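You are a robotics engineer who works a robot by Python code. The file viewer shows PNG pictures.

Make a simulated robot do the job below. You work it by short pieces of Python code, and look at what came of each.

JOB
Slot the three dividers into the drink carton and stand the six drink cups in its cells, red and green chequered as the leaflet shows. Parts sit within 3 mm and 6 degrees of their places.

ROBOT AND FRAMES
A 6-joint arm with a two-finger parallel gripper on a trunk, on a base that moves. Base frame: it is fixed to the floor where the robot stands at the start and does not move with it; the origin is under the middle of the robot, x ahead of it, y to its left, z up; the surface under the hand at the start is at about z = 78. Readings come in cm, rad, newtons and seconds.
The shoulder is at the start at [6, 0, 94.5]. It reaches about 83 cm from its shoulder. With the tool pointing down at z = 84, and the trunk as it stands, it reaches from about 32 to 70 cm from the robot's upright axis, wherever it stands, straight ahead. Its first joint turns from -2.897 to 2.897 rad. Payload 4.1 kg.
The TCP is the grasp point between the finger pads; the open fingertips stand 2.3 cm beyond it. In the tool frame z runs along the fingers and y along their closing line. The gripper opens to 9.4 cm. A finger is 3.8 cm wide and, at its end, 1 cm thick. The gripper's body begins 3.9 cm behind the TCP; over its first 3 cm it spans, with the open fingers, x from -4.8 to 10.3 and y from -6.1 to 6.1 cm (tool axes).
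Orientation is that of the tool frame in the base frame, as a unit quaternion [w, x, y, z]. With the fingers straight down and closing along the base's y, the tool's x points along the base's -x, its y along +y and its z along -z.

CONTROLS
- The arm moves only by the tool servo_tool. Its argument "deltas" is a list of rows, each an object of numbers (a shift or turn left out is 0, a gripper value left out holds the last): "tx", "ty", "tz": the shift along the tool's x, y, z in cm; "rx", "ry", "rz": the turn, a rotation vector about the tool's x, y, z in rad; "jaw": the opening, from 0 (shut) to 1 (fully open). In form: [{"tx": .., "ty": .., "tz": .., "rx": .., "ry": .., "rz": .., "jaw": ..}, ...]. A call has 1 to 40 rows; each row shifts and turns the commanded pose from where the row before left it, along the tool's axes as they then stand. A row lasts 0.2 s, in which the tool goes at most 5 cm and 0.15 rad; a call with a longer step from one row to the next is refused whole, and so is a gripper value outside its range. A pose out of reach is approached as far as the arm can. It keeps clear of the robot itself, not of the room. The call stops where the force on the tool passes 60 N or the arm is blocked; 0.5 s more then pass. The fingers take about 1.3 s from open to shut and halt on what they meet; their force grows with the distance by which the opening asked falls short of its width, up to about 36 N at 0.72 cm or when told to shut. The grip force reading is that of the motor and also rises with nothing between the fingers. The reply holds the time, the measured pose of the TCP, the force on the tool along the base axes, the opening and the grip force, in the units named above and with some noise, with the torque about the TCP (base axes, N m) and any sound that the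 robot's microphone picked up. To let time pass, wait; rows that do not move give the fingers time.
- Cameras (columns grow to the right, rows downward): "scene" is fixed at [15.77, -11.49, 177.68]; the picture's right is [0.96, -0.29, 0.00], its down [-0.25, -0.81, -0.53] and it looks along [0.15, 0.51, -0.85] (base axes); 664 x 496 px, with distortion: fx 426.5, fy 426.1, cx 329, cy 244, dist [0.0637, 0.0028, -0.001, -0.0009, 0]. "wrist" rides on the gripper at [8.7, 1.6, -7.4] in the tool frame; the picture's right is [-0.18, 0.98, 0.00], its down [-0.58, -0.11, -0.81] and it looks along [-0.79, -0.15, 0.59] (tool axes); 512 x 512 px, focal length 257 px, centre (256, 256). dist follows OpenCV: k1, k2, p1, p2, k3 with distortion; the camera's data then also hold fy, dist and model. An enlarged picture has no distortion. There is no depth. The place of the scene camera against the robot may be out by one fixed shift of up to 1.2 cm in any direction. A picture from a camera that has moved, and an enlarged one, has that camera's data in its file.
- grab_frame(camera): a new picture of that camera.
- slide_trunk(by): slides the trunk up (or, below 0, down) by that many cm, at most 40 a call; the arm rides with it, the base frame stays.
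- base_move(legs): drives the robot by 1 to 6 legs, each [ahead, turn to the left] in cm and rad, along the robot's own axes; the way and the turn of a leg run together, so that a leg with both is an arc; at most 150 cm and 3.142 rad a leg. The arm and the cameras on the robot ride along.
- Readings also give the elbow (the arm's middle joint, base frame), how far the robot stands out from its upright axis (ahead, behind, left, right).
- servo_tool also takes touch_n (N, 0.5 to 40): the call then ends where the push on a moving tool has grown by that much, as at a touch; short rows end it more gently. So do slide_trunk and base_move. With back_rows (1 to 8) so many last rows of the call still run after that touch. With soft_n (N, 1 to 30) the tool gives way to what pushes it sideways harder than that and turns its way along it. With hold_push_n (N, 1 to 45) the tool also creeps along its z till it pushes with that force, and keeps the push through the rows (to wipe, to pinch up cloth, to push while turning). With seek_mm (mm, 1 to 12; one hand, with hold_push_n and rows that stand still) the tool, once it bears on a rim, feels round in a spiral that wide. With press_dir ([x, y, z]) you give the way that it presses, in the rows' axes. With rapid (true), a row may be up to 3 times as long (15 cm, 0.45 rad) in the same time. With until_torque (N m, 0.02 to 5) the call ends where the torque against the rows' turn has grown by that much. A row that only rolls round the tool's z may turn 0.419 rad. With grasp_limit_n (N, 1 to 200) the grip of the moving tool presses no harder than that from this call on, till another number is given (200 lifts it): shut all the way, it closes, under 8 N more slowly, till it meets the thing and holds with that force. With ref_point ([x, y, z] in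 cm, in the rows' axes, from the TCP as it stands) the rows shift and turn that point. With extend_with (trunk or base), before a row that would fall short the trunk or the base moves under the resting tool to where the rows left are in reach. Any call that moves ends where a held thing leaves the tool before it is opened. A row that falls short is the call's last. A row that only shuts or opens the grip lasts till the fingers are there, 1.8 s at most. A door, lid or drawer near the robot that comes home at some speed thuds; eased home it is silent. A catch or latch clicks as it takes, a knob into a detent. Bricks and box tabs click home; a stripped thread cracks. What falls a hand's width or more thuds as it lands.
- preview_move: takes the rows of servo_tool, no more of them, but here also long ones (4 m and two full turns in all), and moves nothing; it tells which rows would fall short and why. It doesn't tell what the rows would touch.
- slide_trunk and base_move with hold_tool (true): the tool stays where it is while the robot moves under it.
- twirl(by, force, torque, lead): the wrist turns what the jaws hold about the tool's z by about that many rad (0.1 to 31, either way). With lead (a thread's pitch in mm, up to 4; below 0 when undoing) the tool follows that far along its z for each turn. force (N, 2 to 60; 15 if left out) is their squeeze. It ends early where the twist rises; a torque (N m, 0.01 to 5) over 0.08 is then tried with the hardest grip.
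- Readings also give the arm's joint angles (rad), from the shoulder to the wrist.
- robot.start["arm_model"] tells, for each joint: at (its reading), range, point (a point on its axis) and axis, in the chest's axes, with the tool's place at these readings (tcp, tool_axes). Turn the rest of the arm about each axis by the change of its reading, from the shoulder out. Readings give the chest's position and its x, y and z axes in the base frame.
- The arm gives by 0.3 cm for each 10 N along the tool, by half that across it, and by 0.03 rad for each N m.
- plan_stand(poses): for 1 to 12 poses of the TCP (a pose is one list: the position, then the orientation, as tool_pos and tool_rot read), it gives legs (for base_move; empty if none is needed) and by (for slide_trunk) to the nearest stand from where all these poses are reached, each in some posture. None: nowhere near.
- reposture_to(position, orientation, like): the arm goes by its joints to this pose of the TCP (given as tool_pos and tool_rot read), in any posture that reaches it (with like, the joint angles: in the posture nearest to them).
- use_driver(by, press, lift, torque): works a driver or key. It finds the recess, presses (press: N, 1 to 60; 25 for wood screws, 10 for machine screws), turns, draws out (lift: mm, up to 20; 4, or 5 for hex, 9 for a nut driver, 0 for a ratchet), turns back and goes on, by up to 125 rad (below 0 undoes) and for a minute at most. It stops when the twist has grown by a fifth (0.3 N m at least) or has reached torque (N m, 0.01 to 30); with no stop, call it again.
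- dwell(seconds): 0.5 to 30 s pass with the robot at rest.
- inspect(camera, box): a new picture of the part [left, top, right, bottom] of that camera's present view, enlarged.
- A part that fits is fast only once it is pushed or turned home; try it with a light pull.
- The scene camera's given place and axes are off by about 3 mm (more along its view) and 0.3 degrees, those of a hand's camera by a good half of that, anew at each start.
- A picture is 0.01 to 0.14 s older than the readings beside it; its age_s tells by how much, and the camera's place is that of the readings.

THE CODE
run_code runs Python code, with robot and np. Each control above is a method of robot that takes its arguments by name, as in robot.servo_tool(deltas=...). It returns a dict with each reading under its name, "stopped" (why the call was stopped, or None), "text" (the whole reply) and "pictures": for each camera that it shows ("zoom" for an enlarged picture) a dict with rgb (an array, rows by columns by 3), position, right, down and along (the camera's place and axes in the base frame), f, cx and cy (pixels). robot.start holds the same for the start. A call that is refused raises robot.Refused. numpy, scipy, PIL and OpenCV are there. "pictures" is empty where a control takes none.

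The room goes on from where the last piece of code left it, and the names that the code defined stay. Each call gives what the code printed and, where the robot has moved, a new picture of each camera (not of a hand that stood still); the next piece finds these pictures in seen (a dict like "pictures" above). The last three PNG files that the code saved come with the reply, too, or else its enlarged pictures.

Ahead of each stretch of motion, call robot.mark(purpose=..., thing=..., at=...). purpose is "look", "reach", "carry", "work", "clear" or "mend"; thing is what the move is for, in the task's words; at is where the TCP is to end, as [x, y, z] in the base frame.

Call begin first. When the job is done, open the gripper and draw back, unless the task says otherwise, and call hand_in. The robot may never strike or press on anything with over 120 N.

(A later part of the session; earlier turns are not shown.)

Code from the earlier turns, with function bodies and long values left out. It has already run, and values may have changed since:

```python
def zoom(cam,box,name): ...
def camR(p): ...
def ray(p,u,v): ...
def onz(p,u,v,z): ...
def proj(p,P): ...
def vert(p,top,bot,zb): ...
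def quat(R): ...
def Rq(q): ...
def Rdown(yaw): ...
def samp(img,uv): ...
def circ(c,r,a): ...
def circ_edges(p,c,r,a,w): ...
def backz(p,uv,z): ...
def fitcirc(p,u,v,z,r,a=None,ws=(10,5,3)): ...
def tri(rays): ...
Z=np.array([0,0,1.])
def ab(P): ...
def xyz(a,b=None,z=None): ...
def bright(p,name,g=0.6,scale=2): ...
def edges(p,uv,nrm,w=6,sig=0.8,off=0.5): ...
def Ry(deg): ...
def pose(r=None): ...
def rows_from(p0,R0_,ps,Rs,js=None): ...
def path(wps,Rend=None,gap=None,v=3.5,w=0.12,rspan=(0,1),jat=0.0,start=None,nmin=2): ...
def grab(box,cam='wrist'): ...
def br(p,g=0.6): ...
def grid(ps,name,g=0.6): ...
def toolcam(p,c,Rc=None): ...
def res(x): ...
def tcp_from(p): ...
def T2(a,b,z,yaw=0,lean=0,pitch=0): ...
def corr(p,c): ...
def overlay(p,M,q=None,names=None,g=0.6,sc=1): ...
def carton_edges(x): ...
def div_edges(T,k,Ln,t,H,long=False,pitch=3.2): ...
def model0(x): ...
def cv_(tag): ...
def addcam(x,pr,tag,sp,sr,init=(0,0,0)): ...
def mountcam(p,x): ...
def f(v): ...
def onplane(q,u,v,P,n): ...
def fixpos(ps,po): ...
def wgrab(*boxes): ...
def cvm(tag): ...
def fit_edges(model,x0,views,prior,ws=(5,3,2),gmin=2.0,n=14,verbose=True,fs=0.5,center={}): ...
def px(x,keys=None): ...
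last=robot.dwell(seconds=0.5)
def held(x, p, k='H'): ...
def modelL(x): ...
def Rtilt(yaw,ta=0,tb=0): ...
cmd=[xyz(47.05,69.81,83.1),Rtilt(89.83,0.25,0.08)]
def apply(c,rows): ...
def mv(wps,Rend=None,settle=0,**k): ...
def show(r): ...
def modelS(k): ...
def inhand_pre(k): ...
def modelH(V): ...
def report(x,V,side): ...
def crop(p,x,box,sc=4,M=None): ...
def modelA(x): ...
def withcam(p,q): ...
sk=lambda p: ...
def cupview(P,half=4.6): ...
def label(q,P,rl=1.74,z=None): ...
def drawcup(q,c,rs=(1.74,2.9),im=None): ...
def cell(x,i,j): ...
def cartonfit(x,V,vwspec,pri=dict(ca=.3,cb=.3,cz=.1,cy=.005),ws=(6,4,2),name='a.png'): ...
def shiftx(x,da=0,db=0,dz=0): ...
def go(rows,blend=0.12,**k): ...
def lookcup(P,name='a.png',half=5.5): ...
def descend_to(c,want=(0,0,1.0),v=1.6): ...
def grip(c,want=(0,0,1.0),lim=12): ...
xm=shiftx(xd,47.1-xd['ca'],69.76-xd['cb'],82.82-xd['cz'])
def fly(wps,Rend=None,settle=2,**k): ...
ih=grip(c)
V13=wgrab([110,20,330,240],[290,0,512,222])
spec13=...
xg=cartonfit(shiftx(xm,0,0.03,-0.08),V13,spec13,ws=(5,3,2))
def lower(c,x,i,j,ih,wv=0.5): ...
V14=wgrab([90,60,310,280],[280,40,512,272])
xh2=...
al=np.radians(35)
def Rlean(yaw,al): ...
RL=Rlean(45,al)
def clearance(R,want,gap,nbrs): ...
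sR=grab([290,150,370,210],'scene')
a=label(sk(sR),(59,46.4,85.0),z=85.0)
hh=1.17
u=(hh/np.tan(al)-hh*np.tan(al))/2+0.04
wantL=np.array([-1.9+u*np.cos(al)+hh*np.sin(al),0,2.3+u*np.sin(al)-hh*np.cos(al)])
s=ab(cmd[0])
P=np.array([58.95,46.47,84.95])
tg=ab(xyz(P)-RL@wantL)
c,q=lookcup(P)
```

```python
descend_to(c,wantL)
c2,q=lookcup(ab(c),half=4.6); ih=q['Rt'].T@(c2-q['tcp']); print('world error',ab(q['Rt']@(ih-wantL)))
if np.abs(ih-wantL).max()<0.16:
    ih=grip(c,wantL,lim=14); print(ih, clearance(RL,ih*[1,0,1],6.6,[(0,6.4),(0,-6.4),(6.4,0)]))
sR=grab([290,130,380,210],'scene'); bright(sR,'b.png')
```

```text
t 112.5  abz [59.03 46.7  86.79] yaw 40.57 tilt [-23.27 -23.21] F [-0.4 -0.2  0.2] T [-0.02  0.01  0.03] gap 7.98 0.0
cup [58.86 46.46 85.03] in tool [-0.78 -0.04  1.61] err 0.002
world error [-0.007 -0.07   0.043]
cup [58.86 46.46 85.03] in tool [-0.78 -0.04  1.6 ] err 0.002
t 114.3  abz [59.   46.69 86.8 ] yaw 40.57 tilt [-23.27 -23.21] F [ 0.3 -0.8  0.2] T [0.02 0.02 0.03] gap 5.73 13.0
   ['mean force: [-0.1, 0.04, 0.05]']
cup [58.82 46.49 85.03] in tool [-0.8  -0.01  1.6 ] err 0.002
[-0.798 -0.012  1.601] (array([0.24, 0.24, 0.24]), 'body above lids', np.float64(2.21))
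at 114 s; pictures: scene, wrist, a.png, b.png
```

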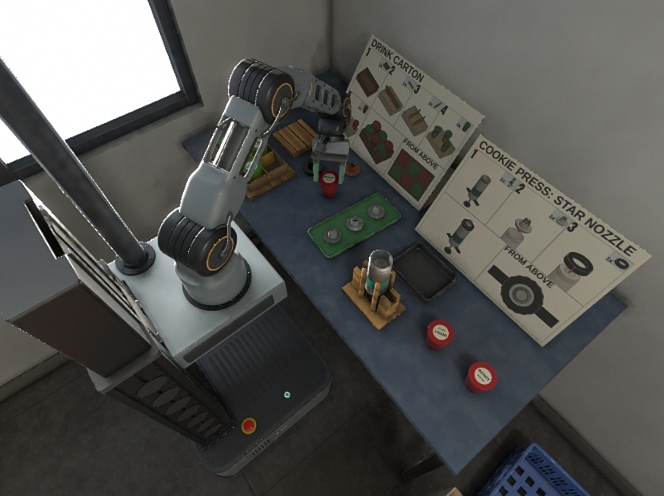

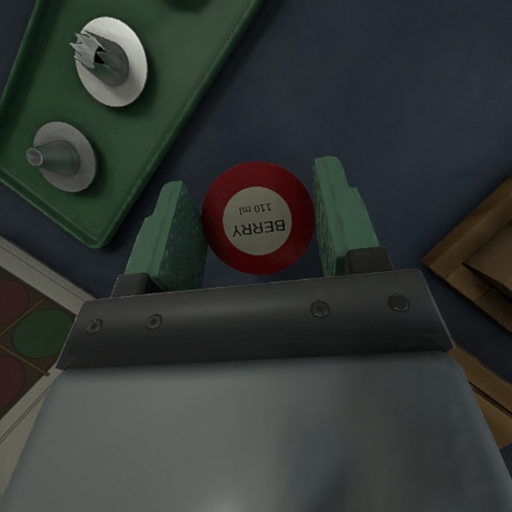

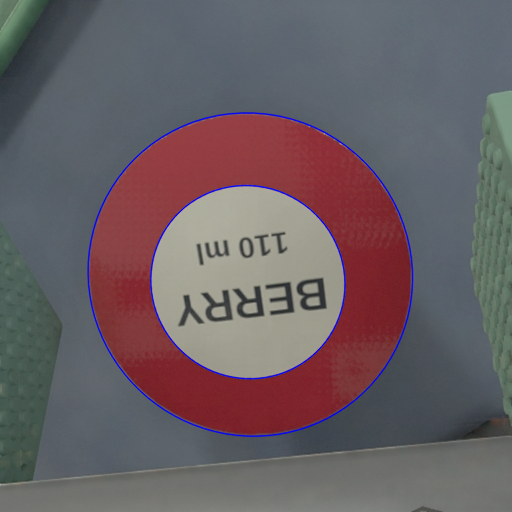

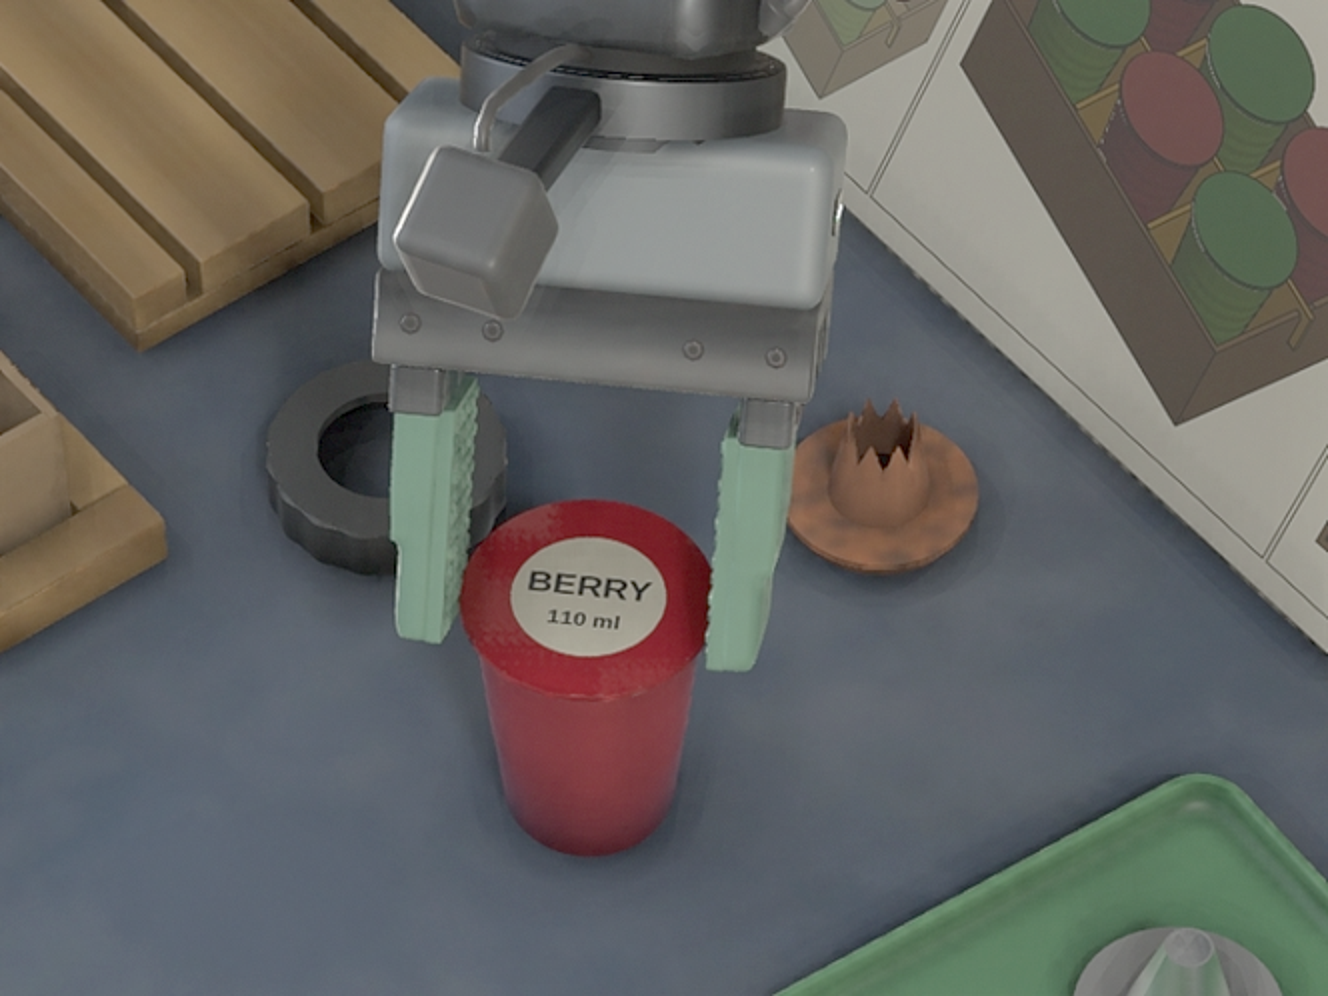

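```python
tg=ab(xyz(43.87,69.72,91.0)-RL@ih); s=ab(cmd[0])
robot.mark(purpose='carry',thing='red cup',at=list(xyz(tg[0],tg[1],87.05)))
fly([(s[0]-0.1,s[1]+0.15,90),(55,53,95.3),(46,67.3,96),(tg[0]+0.05,tg[1]-0.07,94.6),tg],RL,v=2.8)
c,q=lookcup(ab(pose()[0]+pose()[1]@ih),name=None,half=4.6)
V15=wgrab([60,40,300,280],[240,40,480,280])
grid([overlay(p,modelA(xm),mountcam(p,xm)) for p in V15],'a.png')
sR=grab([205,110,305,200],'scene'); bright(sR,'b.png')
```

```text
16 every row is in reach
t 118.0  abz [44.12 69.9  92.59] yaw 40.57 tilt [-23.27 -23.21] F [-0.3 -0.1 -1.7] T [-0.   -0.04  0.02] gap 5.73 13.3
   ['mean force: [0.09, -0.11, -1.56]']
cup [43.94 69.7  90.82] in tool [-0.8  -0.01  1.6 ] err 0.002
at 118 s; pictures: scene, wrist, a.png, b.png
```

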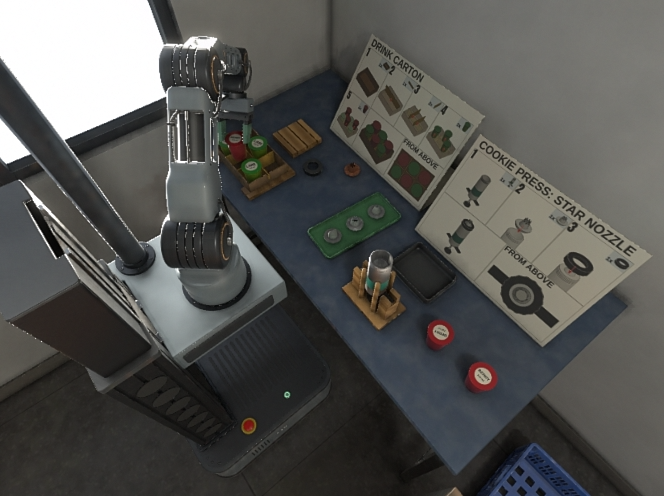

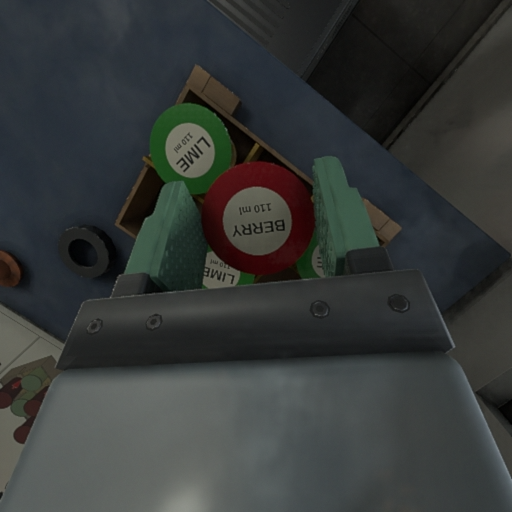

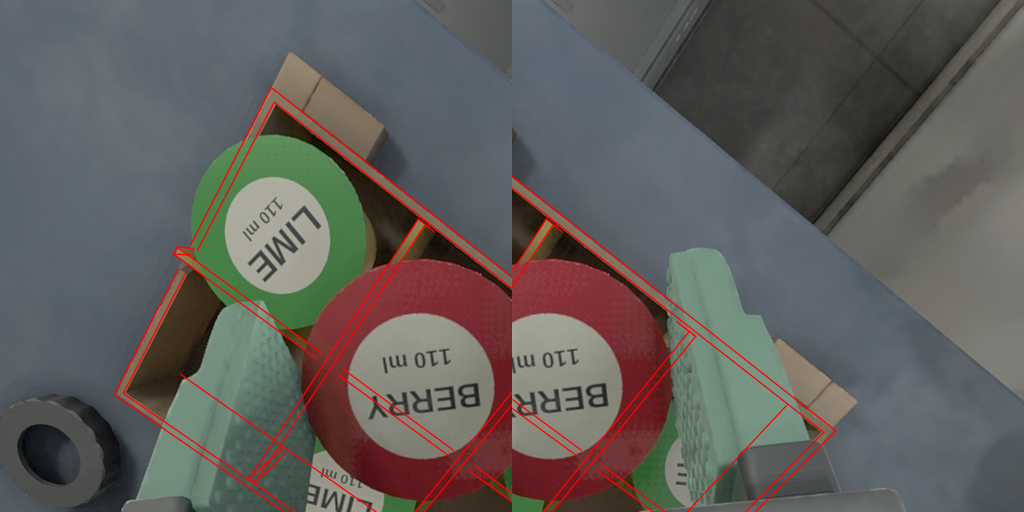

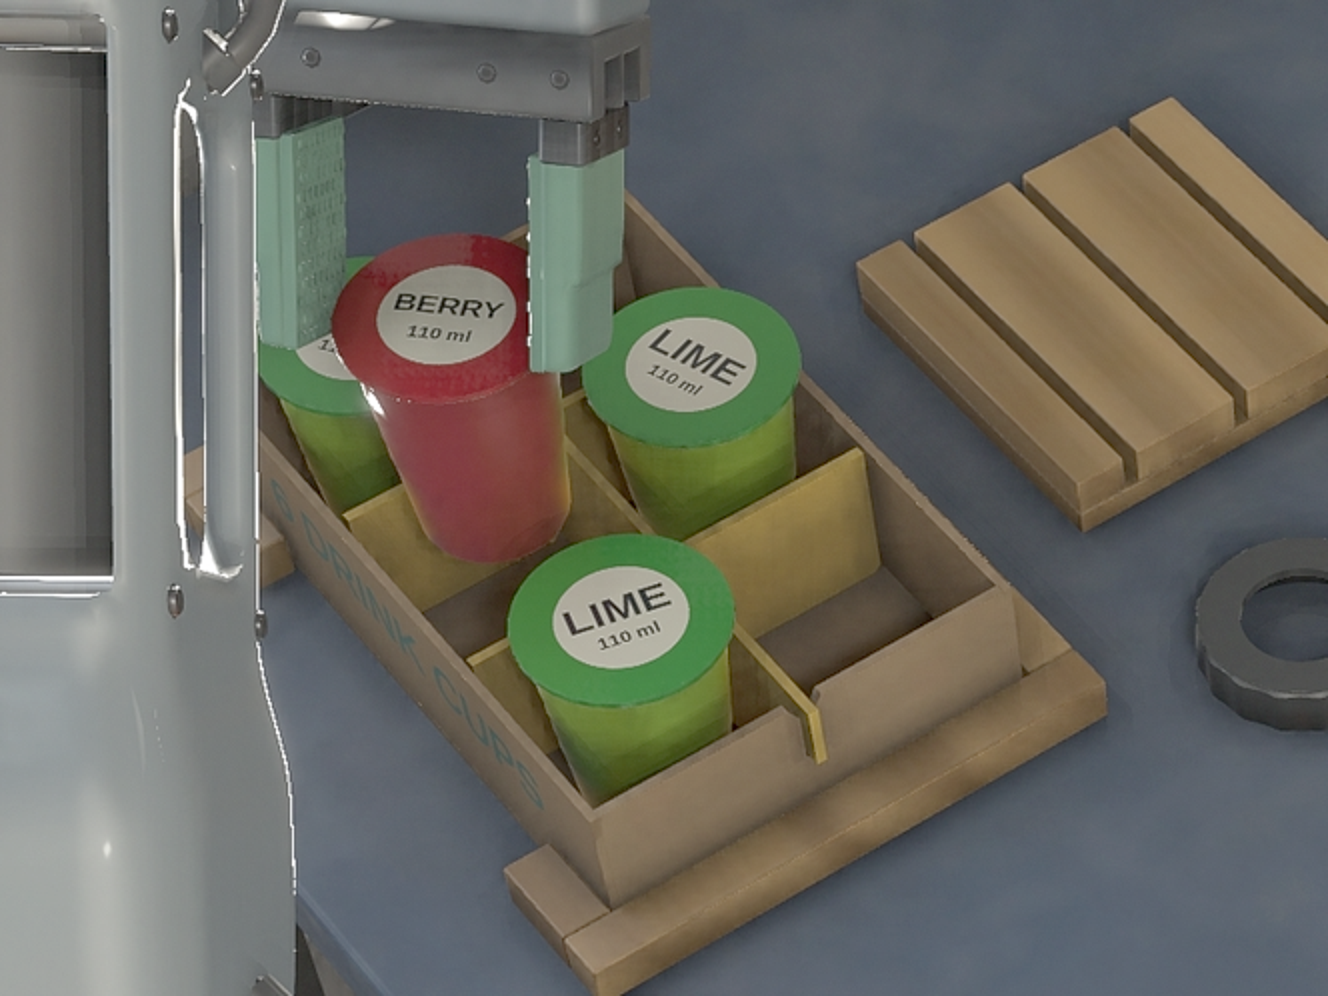

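```python
xi=cartonfit(xm,V15,[(0,['cNo','cNi','cRof','cRif'],lambda p,uv:uv[:,0]<490),(0,['cRon','cRin','Qn0','Qf0'],lambda p,uv:(uv[:,1]<135)|((uv[:,0]>390)&(uv[:,1]<252))),(0,['cFo','cFi'],lambda p,uv:uv[:,0]<155),(1,['cNo','cNi'],lambda p,uv:(uv[:,0]<145)|(uv[:,0]>290))],ws=(4,3,2))
cg,_=lookcup((43.9,63.35,85.25),name=None,half=3.3); print('green front right - cell',ab(cg)-cell(xi,-1,-1))
lower(c,xi,-1,0,ih)
c,q=lookcup(ab(pose()[0]+pose()[1]@ih),name=None,half=4.6)
V16=wgrab([30,10,300,280],[220,10,490,280])
grid([overlay(p,modelA(xm),mountcam(p,xm)) for p in V16],'a.png')
sR=grab([205,110,305,200],'scene'); bright(sR,'b.png')
```

```text
0cRof:42/1.2 1cRon:10/-1.8 1Qn0:2/-1.4 1Qf0:1/-1.3 2cFo:1/-1.7
n 176 med 0.26
{'ca': 47.138, 'cb': 69.823, 'cz': 82.811, 'cy': 0.0019}
cup [44.06 63.31 85.15] in tool [-0.46 -4.62  8.79] err 0.002
green front right - cell [ 0.111 -0.106  2.342]
visual [-0.    0.11] commanded [-0.03 -0.02]
t 121.3  abz [44.12 70.11 87.1 ] yaw 40.56 tilt [-23.37 -23.22] F [ 1.1 -1.4  2.8] T [-0.06  0.   -0.03] gap 5.73 13.2
cup [43.95 69.92 85.33] in tool [-0.8  -0.01  1.6 ] err 0.001
at 121 s; pictures: scene, wrist, a.png, b.png
```

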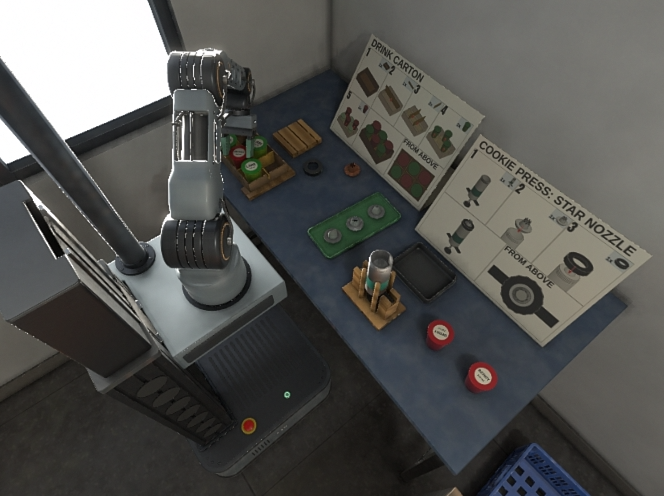

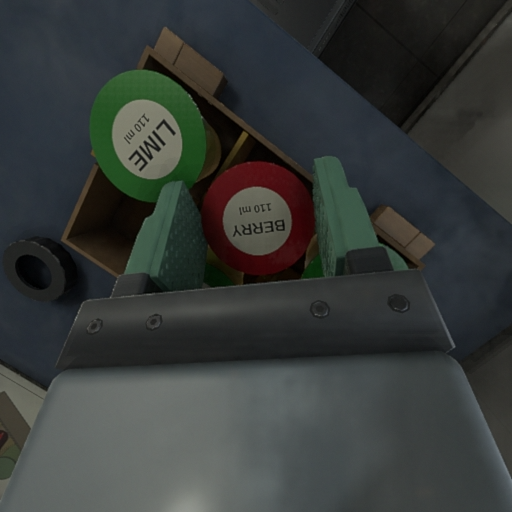

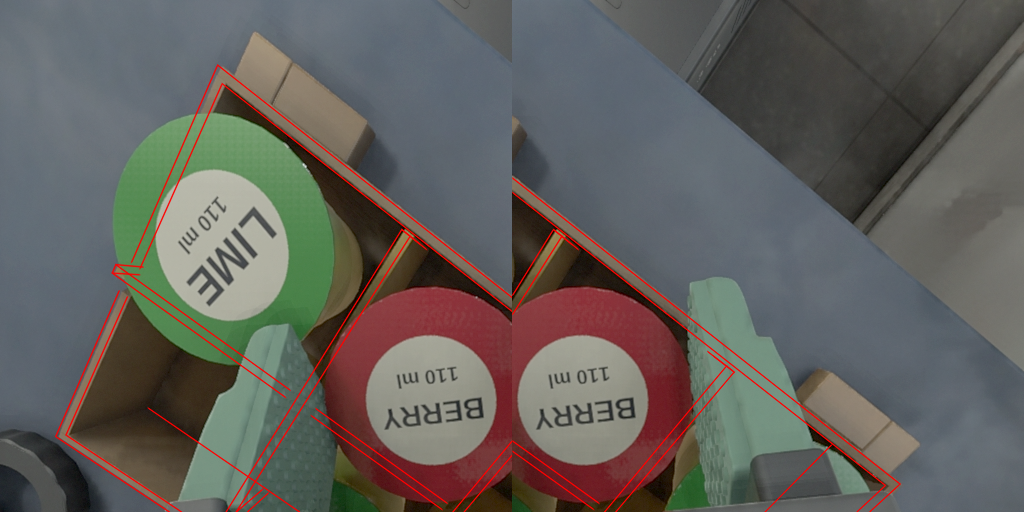

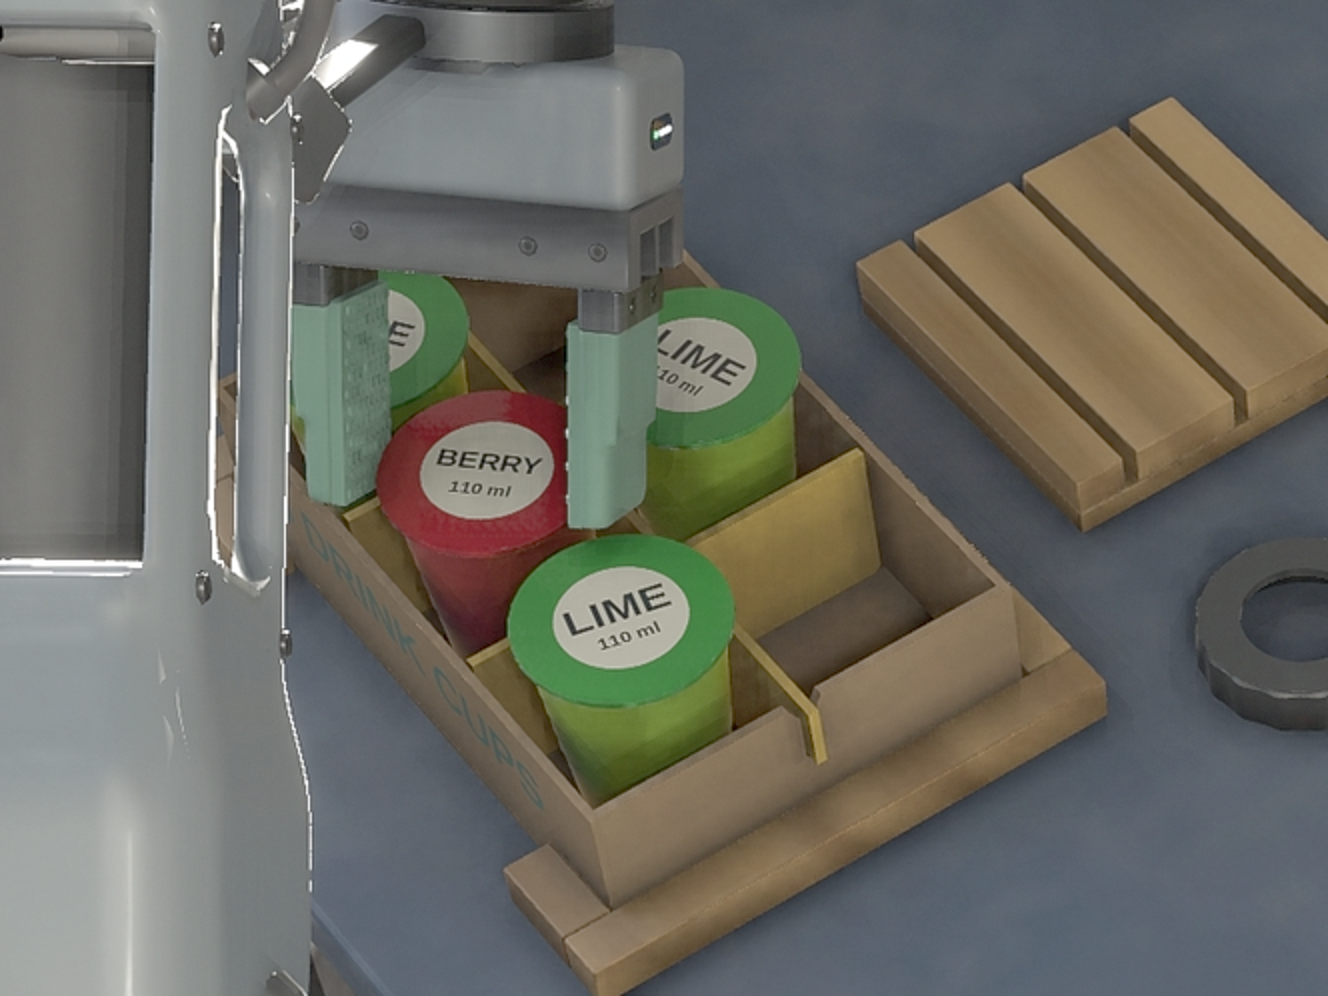

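```python
spec16=[(0,['cNo','cNi'],lambda p,uv:uv[:,0]<490),(0,['cRof','cRif'],lambda p,uv:uv[:,1]>305),(0,['cRon','cRin','Qn0','Qf0'],lambda p,uv:(uv[:,1]<110)|((uv[:,0]>370)&(uv[:,1]<282))),(0,['cFo','cFi'],lambda p,uv:uv[:,0]<170),(1,['cNo','cNi'],lambda p,uv:(uv[:,0]<165)|(uv[:,0]>345))]
xj=cartonfit(shiftx(xm,0.02,0.08,0),V16,spec16,ws=(4,3,2))
print('cup-cell',ab(c)-cell(xj,-1,0))
cg,_=lookcup((43.9,63.35,85.25),name=None,half=3.3); print('green front right - cell',ab(cg)-cell(xj,-1,-1),'red-green',ab(c-cg))
grid([overlay(p,modelA(xj),mountcam(p,xj)) for p in V16],'a.png')
```

```text
4cNi:14/0.9
n 181 med 0.16
{'ca': 47.057, 'cb': 69.84, 'cz': 82.819, 'cy': 0.002}
cup-cell [0.089 0.083 2.513]
cup [43.98 63.39 85.31] in tool [ 2.92 -4.67  4.25] err 0.001
green front right - cell [ 0.111 -0.04   2.493] red-green [-0.035  6.524  0.021]
at 121 s; pictures: a.png
```

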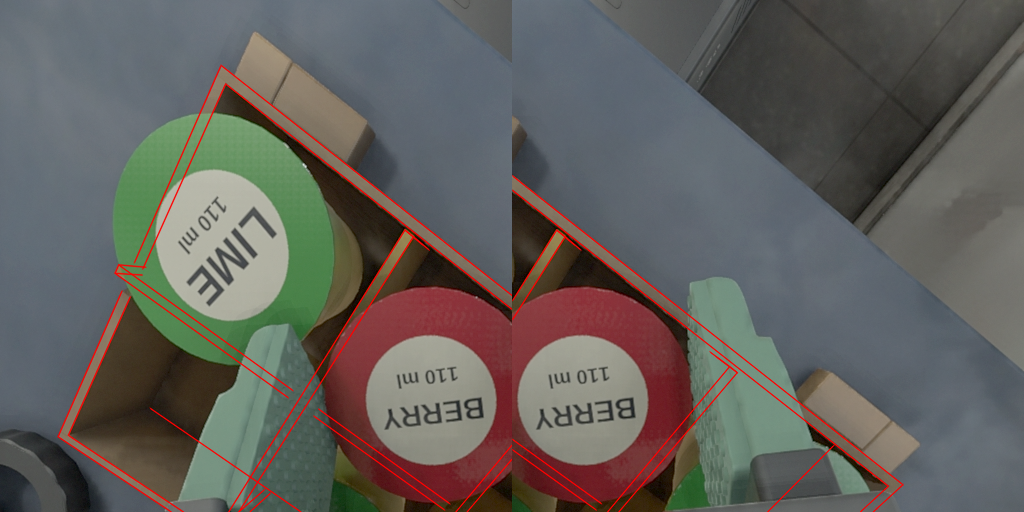

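```python
robot.mark(purpose='clear',thing='red cup',at=list(xyz(44.1,70.0,90)))
go([{'jaw':6.7/9.4}])
wantC=np.array([0.9,0,1.05])
sR=grab([410,295,490,360],'scene'); a=label(sk(sR),(51.0,-4.3,85.0),z=85.0); print(ab(a[0]))
s=ab(cmd[0]); P=np.array([50.95,-4.42,84.95]); tg=ab(xyz(P)-Ry(45)@wantC); print(tg)
robot.mark(purpose='reach',thing='second red cup',at=list(xyz(tg)))
fly([(s[0],s[1],89.8),(47,63.5,93.3),(56.5,40,96),(58.5,12,96.5),(53.2,-1.8,92.8),tg+[0,0,3.2]],Ry(45),v=4.2,rspan=(0.08,0.6),gap=8.0,jat=0.3)
c,q=lookcup(P)
sR=grab([205,110,305,200],'scene'); bright(sR,'b.png')
```

```text
t 122.5  abz [44.12 70.15 87.09] yaw 40.53 tilt [-23.24 -23.31] F [ 0.6 -0.3  0.9] T [ 0.   -0.02  0.01] gap 6.75 0.0
   ['mean force: [0.07, -0.05, 0.27]']
[51.043 -4.331 85.   ]
[51.586 -3.784 86.   ]
23 every row is in reach
t 127.6  abz [51.61 -3.75 89.2 ] yaw 45.20 tilt [-0.11 -0.02] F [-0.6 -0.3  0.5] T [0.02 0.02 0.01] gap 8.06 0.0
   ['mean force: [0.19, 0.1, -0.18]']
cup [50.83 -4.34 84.98] in tool [0.97 0.13 4.22] err 0.002
at 128 s; pictures: scene, wrist, a.png, b.png
```

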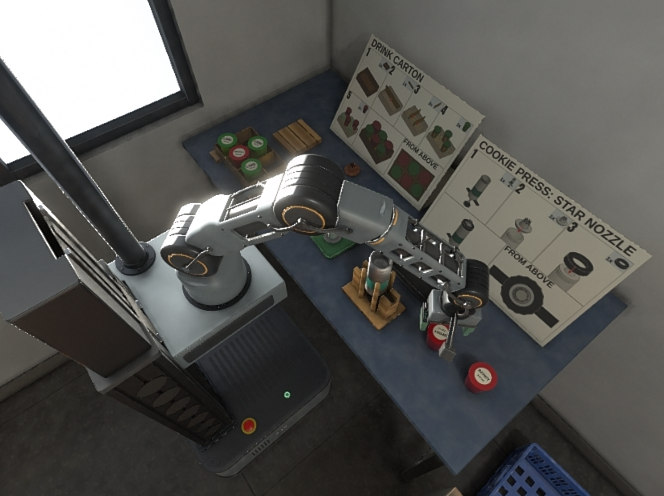

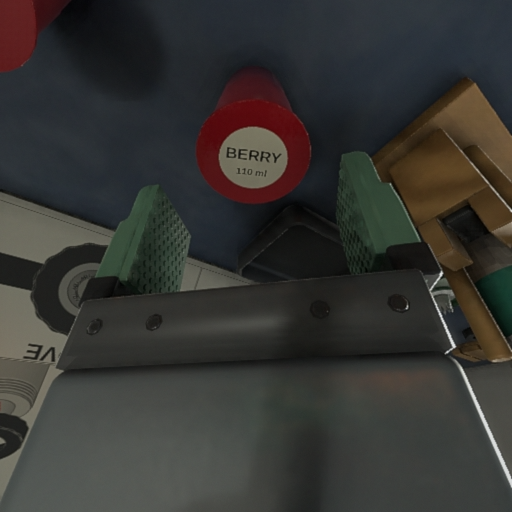

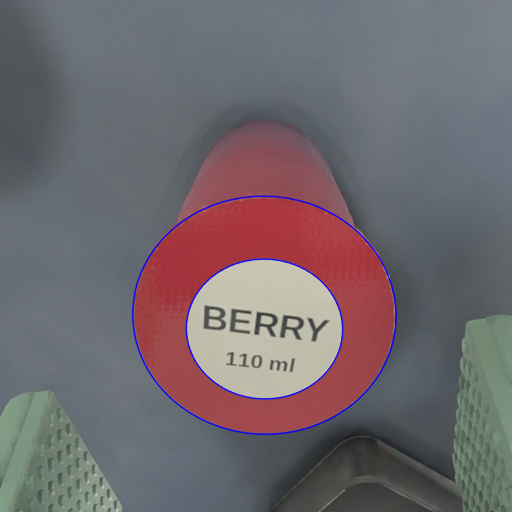

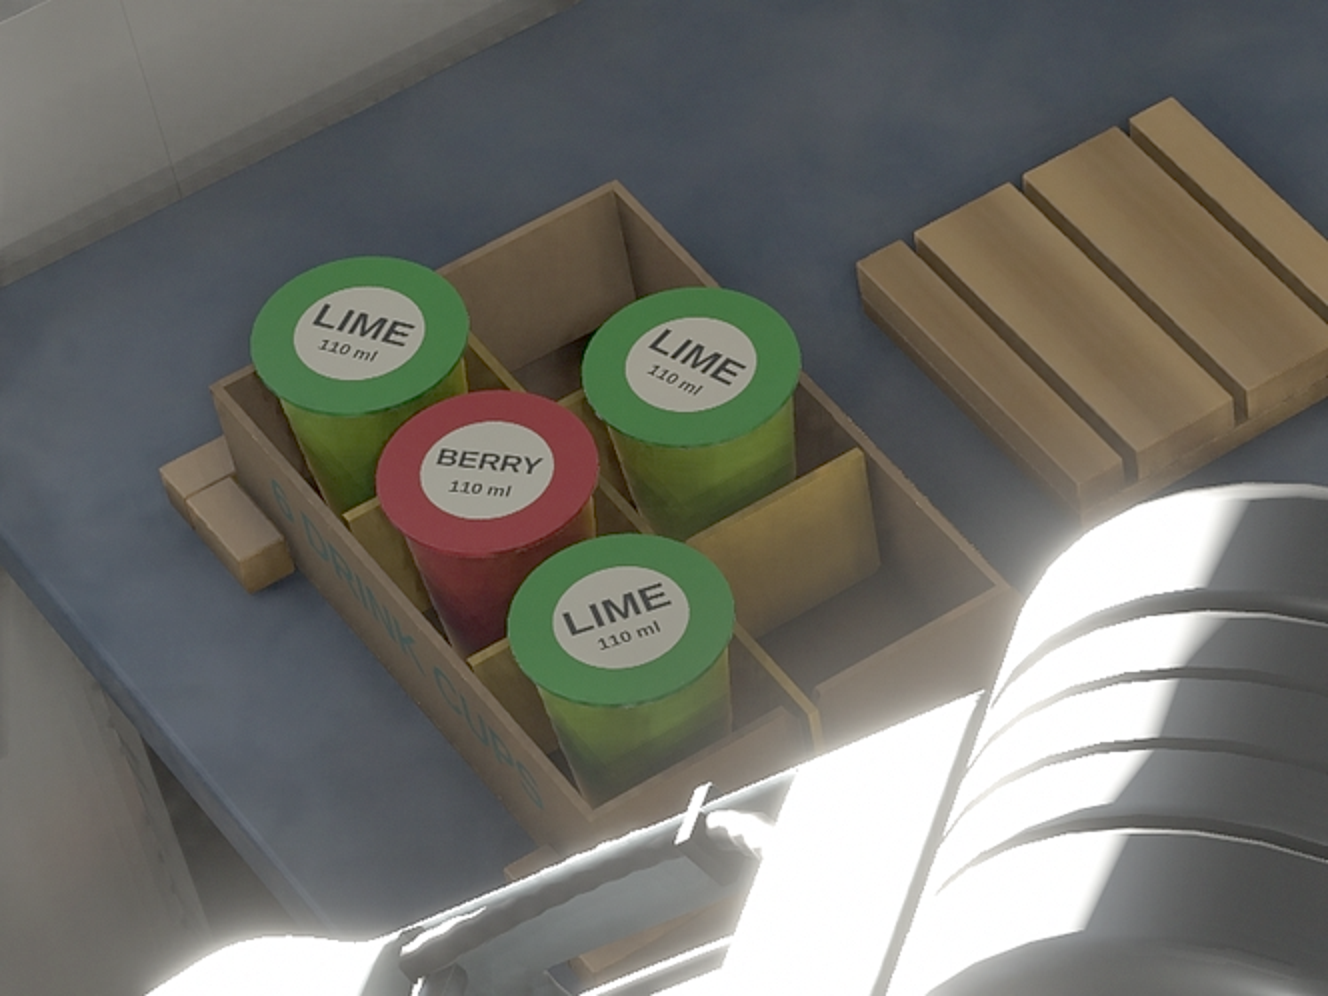

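```python
descend_to(c,wantC); ih=grip(c,wantC,lim=12)
print(clearance(Ry(45),ih*[1,0,1],6.8,[(0,-6.4),(-6.4,0)]))
tg=ab(xyz(50.25,76.12,90.8)-Ry(45)@ih); s=ab(cmd[0])
robot.mark(purpose='carry',thing='second red cup',at=list(xyz(tg[0],tg[1],86.35)))
fly([(s[0]+0.1,s[1],89),(55,-1,94.6),(59.5,12,96.3),(58.5,42,96),(52.8,73,95.5),(tg[0]+0.08,tg[1]-0.1,93.6),tg],Ry(45),v=4.0)
c,q=lookcup(ab(pose()[0]+pose()[1]@ih),name=None,half=4.6)
V17=wgrab([30,0,300,270],[220,0,490,270])
grid([overlay(p,modelA(xm),mountcam(p,xm)) for p in V17],'a.png')
```

```text
t 128.7  abz [51.6  -3.56 85.95] yaw 45.20 tilt [-0.14  0.09] F [ 0.2  0.3 -0.4] T [-0.03 -0.04  0.  ] gap 8.06 0.0
cup [50.98 -4.41 84.86] in tool [ 1.04 -0.16  1.09] err 0.002
t 130.9  abz [51.59 -3.69 86.1 ] yaw 45.20 tilt [-0.11 -0.02] F [ 0.3  0.7 -0.6] T [0.05 0.04 0.01] gap 5.71 10.1
   ['mean force: [-0.02, -0.03, -0.03]']
cup [50.88 -4.41 85.02] in tool [ 1.01 -0.01  1.08] err 0.002
(array([0.74, 0.74]), 'body above lids', np.float64(4.98))
26 every row is in reach
t 136.6  abz [51.14 76.87 91.8 ] yaw 45.11 tilt [-0.11 -0.02] F [ 0.6  0.3 -1.5] T [ 0.02 -0.01  0.02] gap 5.71 9.7
   ['mean force: [-0.31, 0.04, -1.42]']
cup [50.44 76.15 90.71] in tool [ 1.   -0.02  1.09] err 0.002
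at 137 s; pictures: scene, wrist, a.png
```

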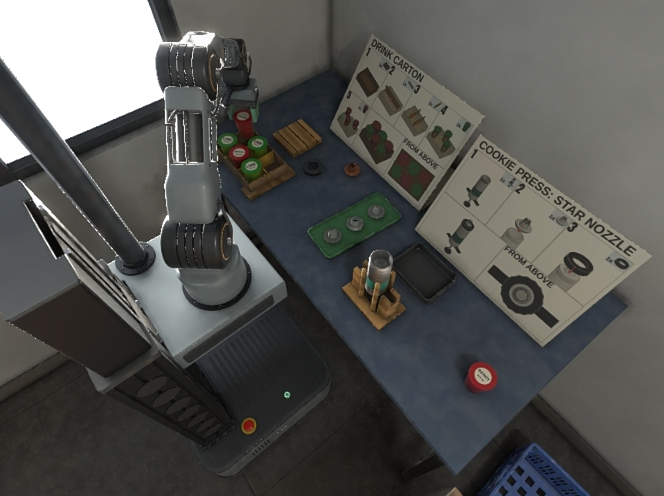

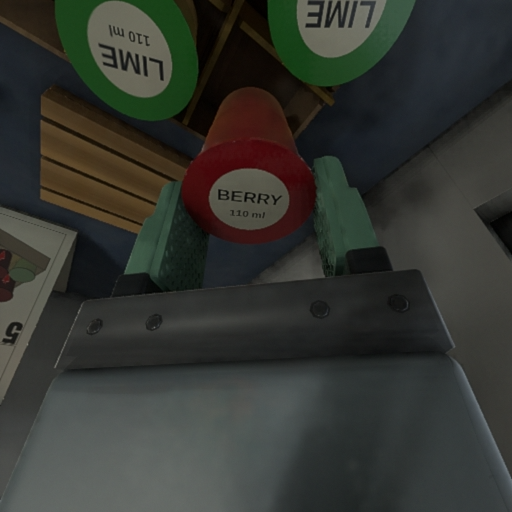

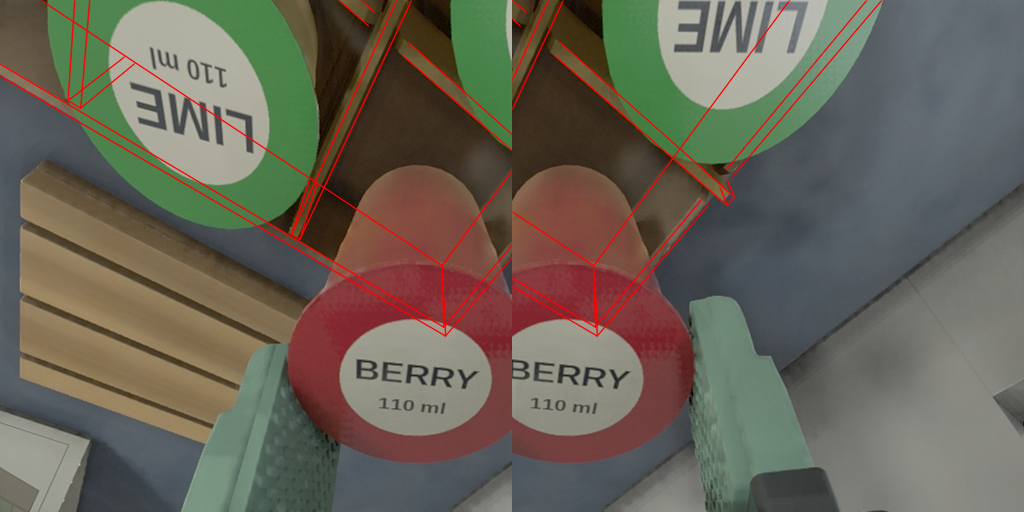

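```python
spec17=[(0,['cFo','cFi'],lambda p,uv:(uv[:,0]<70)|((uv[:,0]>280)&(uv[:,0]<328))),(0,['Pn0','Pf0'],lambda p,uv:uv[:,1]<235),(1,['Ln2','Lf2'],lambda p,uv:(uv[:,0]<110)|(uv[:,0]>190)),(1,['cLof','cLif'],lambda p,uv:uv[:,1]<255)]
xk2=cartonfit(xm,V17,spec17,pri=dict(ca=.3,cb=.3,cz=.04,cy=.002),ws=(4,3,2))
cg,_=lookcup((50.3,69.77,85.25),name=None,half=3.2); print('green back middle - cell',ab(cg)-cell(xk2,1,0))
lower(c,xk2,1,1,ih)
c,q=lookcup(ab(pose()[0]+pose()[1]@ih),name=None,half=4.6)
V18=wgrab([0,0,280,280],[220,0,500,280])
grid([overlay(p,modelA(xm),mountcam(p,xm)) for p in V18],'a.png')
sR=grab([205,110,305,200],'scene'); bright(sR,'b.png')
```

```text
0cFo:9/-0.6 3cLof:13/-0.8
n 131 med 0.15
{'ca': 47.107, 'cb': 69.671, 'cz': 82.781, 'cy': 0.0017}
cup [50.31 69.7  85.25] in tool [ 5.66 -4.48  6.54] err 0.002
green back middle - cell [0.003 0.026 2.469]
visual [-0.14 -0.07] commanded [-0.04 -0.  ]
t 140.3 STOP stopped in row 15: the force on the tool changed by as much as was ask abz [51.03 76.81 86.33] yaw 45.20 tilt [-0.11 -0.02] F [ 0.1 -1.7 -0.6] T [ 0.02 -0.02 -0.04] gap 5.71 9.5
cup [50.33 76.1  85.25] in tool [ 1.   -0.02  1.08] err 0.002
at 140 s; pictures: scene, wrist, a.png, b.png
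```

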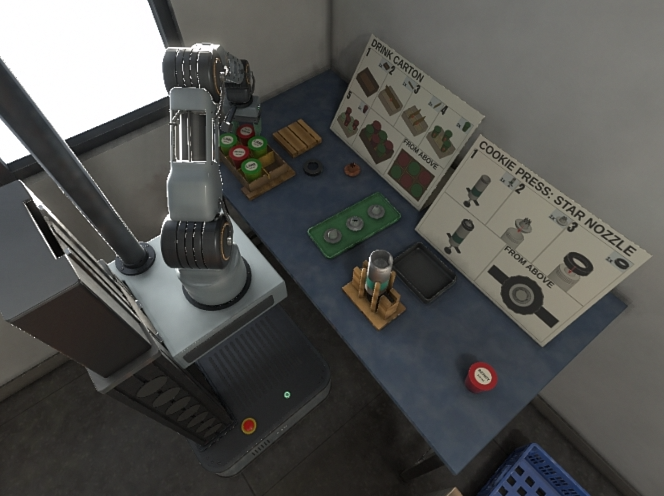

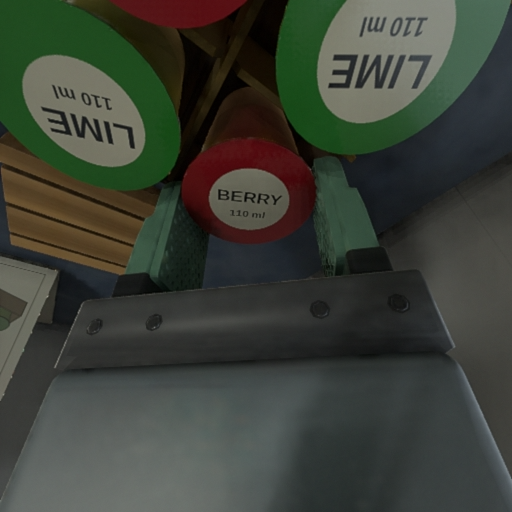

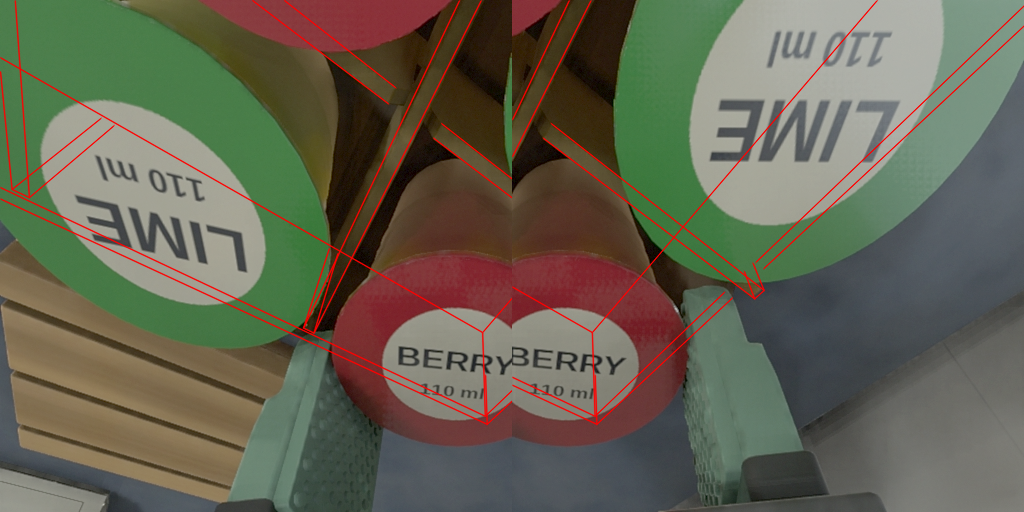

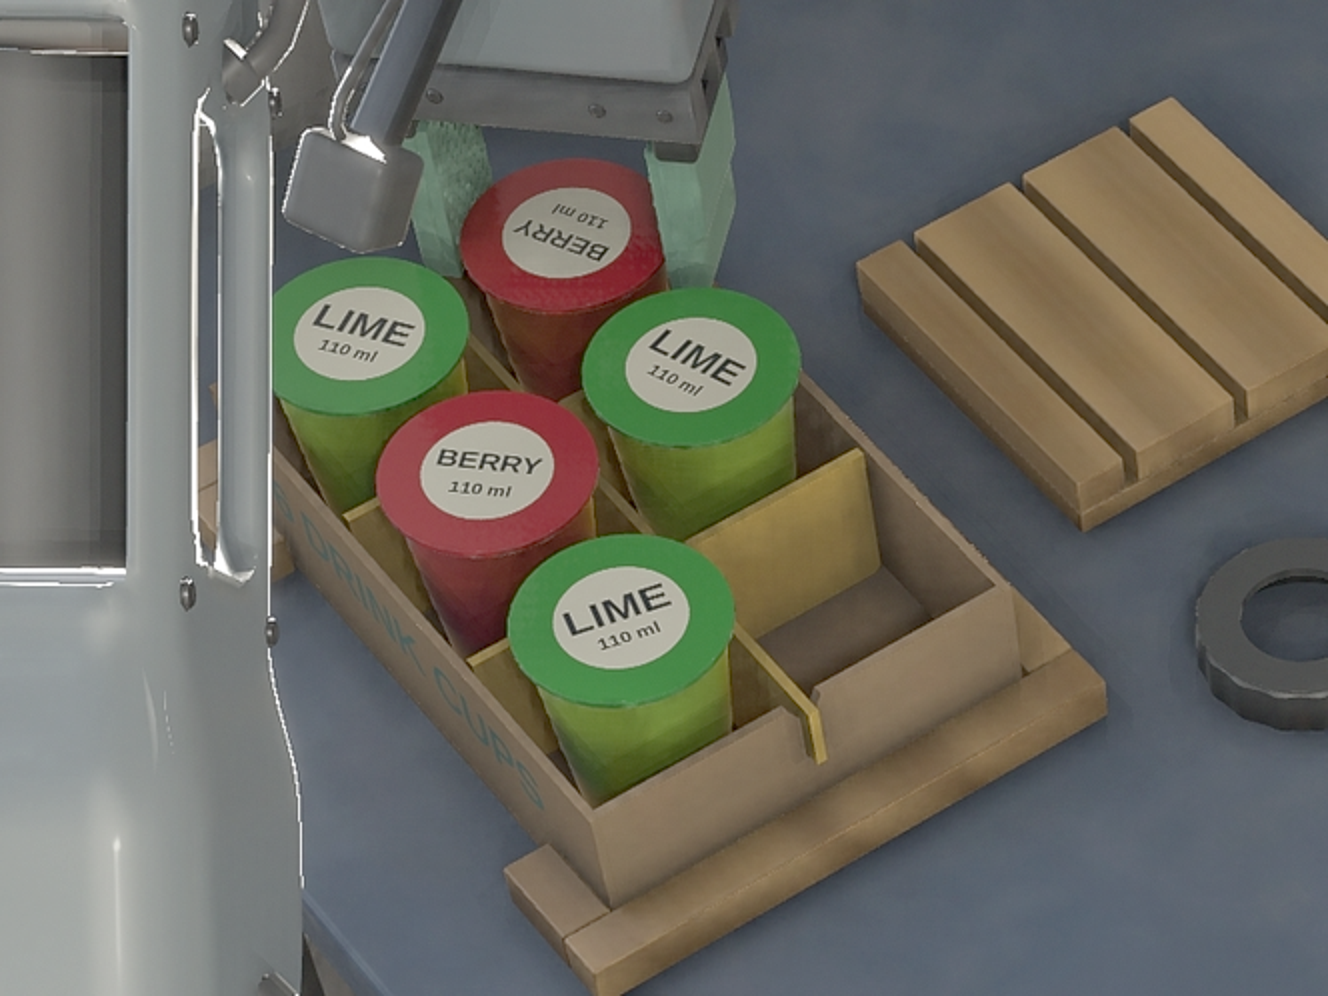

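```python
cg,_=lookcup((50.3,69.77,85.25),name=None,half=2.6); dd=ab(c-cg); print('red - green',dd)
assert np.hypot(dd[0]+0.01,dd[1]-6.38)<0.16 and abs(dd[2])<0.12
robot.mark(purpose='clear',thing='second red cup',at=list(xyz(51,76.8,89)))
go([{'jaw':6.8/9.4}])
s=ab(cmd[0]); P=np.array([50.93,-16.42,84.95]); tg=ab(xyz(P)-Ry(-45)@wantC); print(tg)
robot.mark(purpose='reach',thing='last red cup',at=list(xyz(tg)))
fly([(s[0],s[1],88.8),(52.5,69,92.3),(57.5,42,96),(59,12,96.5),(55.5,-5,94.5),(52,-15,91),tg+[0,0,3.2]],Ry(-45),v=4.4,rspan=(0.06,0.85),gap=8.0,jat=0.3)
print(last['joint angles'])
c,q=lookcup(P)
```

```text
cup [50.32 69.83 85.23] in tool [ 5.44 -4.43  1.08] err 0.002
red - green [0.009 6.262 0.017]
t 141.0  abz [51.03 76.84 86.31] yaw 45.20 tilt [-0.11 -0.02] F [0.2 0.2 0.4] T [0.   0.   0.02] gap 6.83 0.1
   ['mean force: [0.28, 0.07, 0.26]']
[ 51.566 -17.056  86.   ]
26 every row is in reach
t 146.8  abz [ 51.89 -17.15  89.37] yaw -45.21 tilt [-0.19  0.13] F [0.  0.  1.2] T [-0.01  0.04  0.02] gap 8.01 0.0
   ['mean force: [-0.15, -0.26, 0.12]']
[1.021, 1.154, 0.0, 0.724, -0.002, 1.267, -0.215]
cup [ 50.93 -16.6   85.06] in tool [ 1.04 -0.28  4.31] err 0.003
at 147 s; pictures: scene, wrist, a.png
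```

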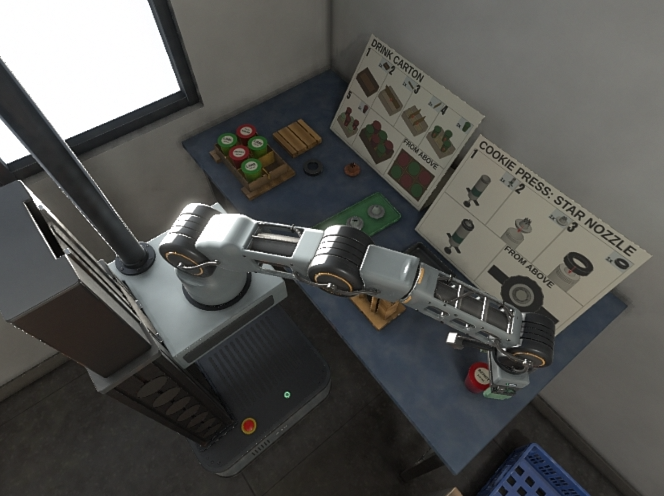

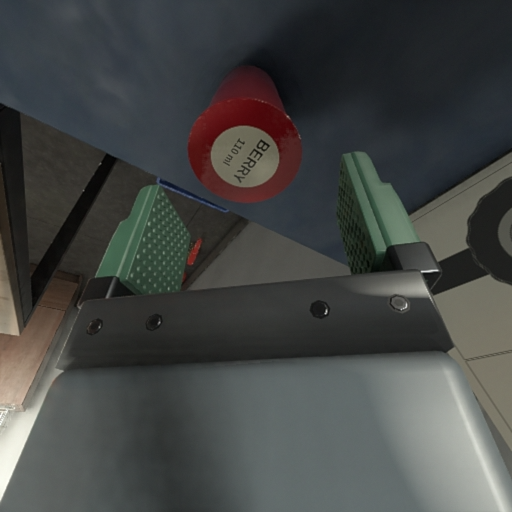

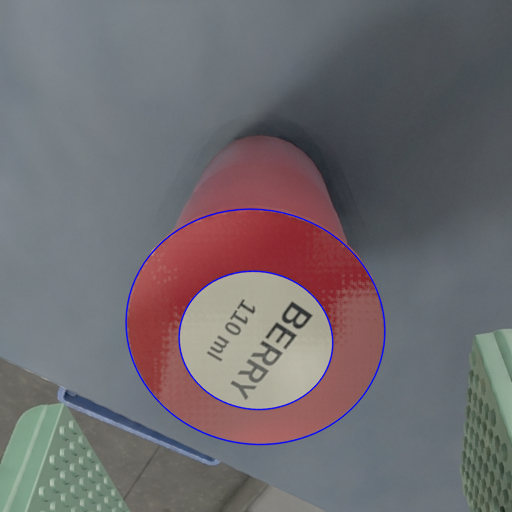

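```python
descend_to(c+0.3*(cmd[1]@np.array([0,0.28,0])),wantC); ih=grip(c,wantC,lim=12)
print(clearance(Ry(-45),ih*[1,0,1],6.8,[(0,6.4),(-6.4,0)]))
tg=ab(xyz(50.27,63.32,90.8)-Ry(-45)@ih); s=ab(cmd[0])
robot.mark(purpose='carry',thing='last red cup',at=list(xyz(tg[0],tg[1],86.35)))
fly([(s[0]+0.05,s[1]+0.2,88.7),(54,-10.5,94.3),(58.5,2,96.4),(59.2,14,96.5),(57,42,95.8),(52,59.8,94.2),tg],Ry(-45),v=4.0)
c,q=lookcup(ab(pose()[0]+pose()[1]@ih),name=None,half=4.6)
V19=wgrab([30,0,300,270],[220,0,490,270])
grid([overlay(p,modelA(xm),mountcam(p,xm)) for p in V19],'a.png')
```

```text
t 148.2  abz [ 51.5  -17.09  86.05] yaw -45.21 tilt [-0.29  0.19] F [ 0.4 -0.1  0.7] T [-0.02  0.01 -0.03] gap 8.01 0.0
cup [ 50.92 -16.43  85.1 ] in tool [0.88 0.06 0.95] err 0.002
t 150.5  abz [ 51.55 -17.06  86.06] yaw -45.21 tilt [-0.29  0.19] F [-0.4  0.3 -0.6] T [ 0.01 -0.    0.04] gap 5.78 10.8
   ['mean force: [-0.08, 0.06, 0.12]']
cup [ 50.91 -16.44  85.09] in tool [ 0.88 -0.02  0.98] err 0.002
(array([0.61, 0.61]), 'body above lids', np.float64(4.88))
25 every row is in reach
t 156.0  abz [50.89 62.61 91.6 ] yaw -45.21 tilt [-0.29  0.19] F [ 0.8  0.1 -1.3] T [-0.02  0.02 -0.04] gap 5.78 10.3
   ['mean force: [-0.28, 0.02, -1.4]']
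cup [50.25 63.22 90.64] in tool [ 0.88 -0.01  0.97] err 0.002
at 156 s; pictures: scene, wrist, a.png
```

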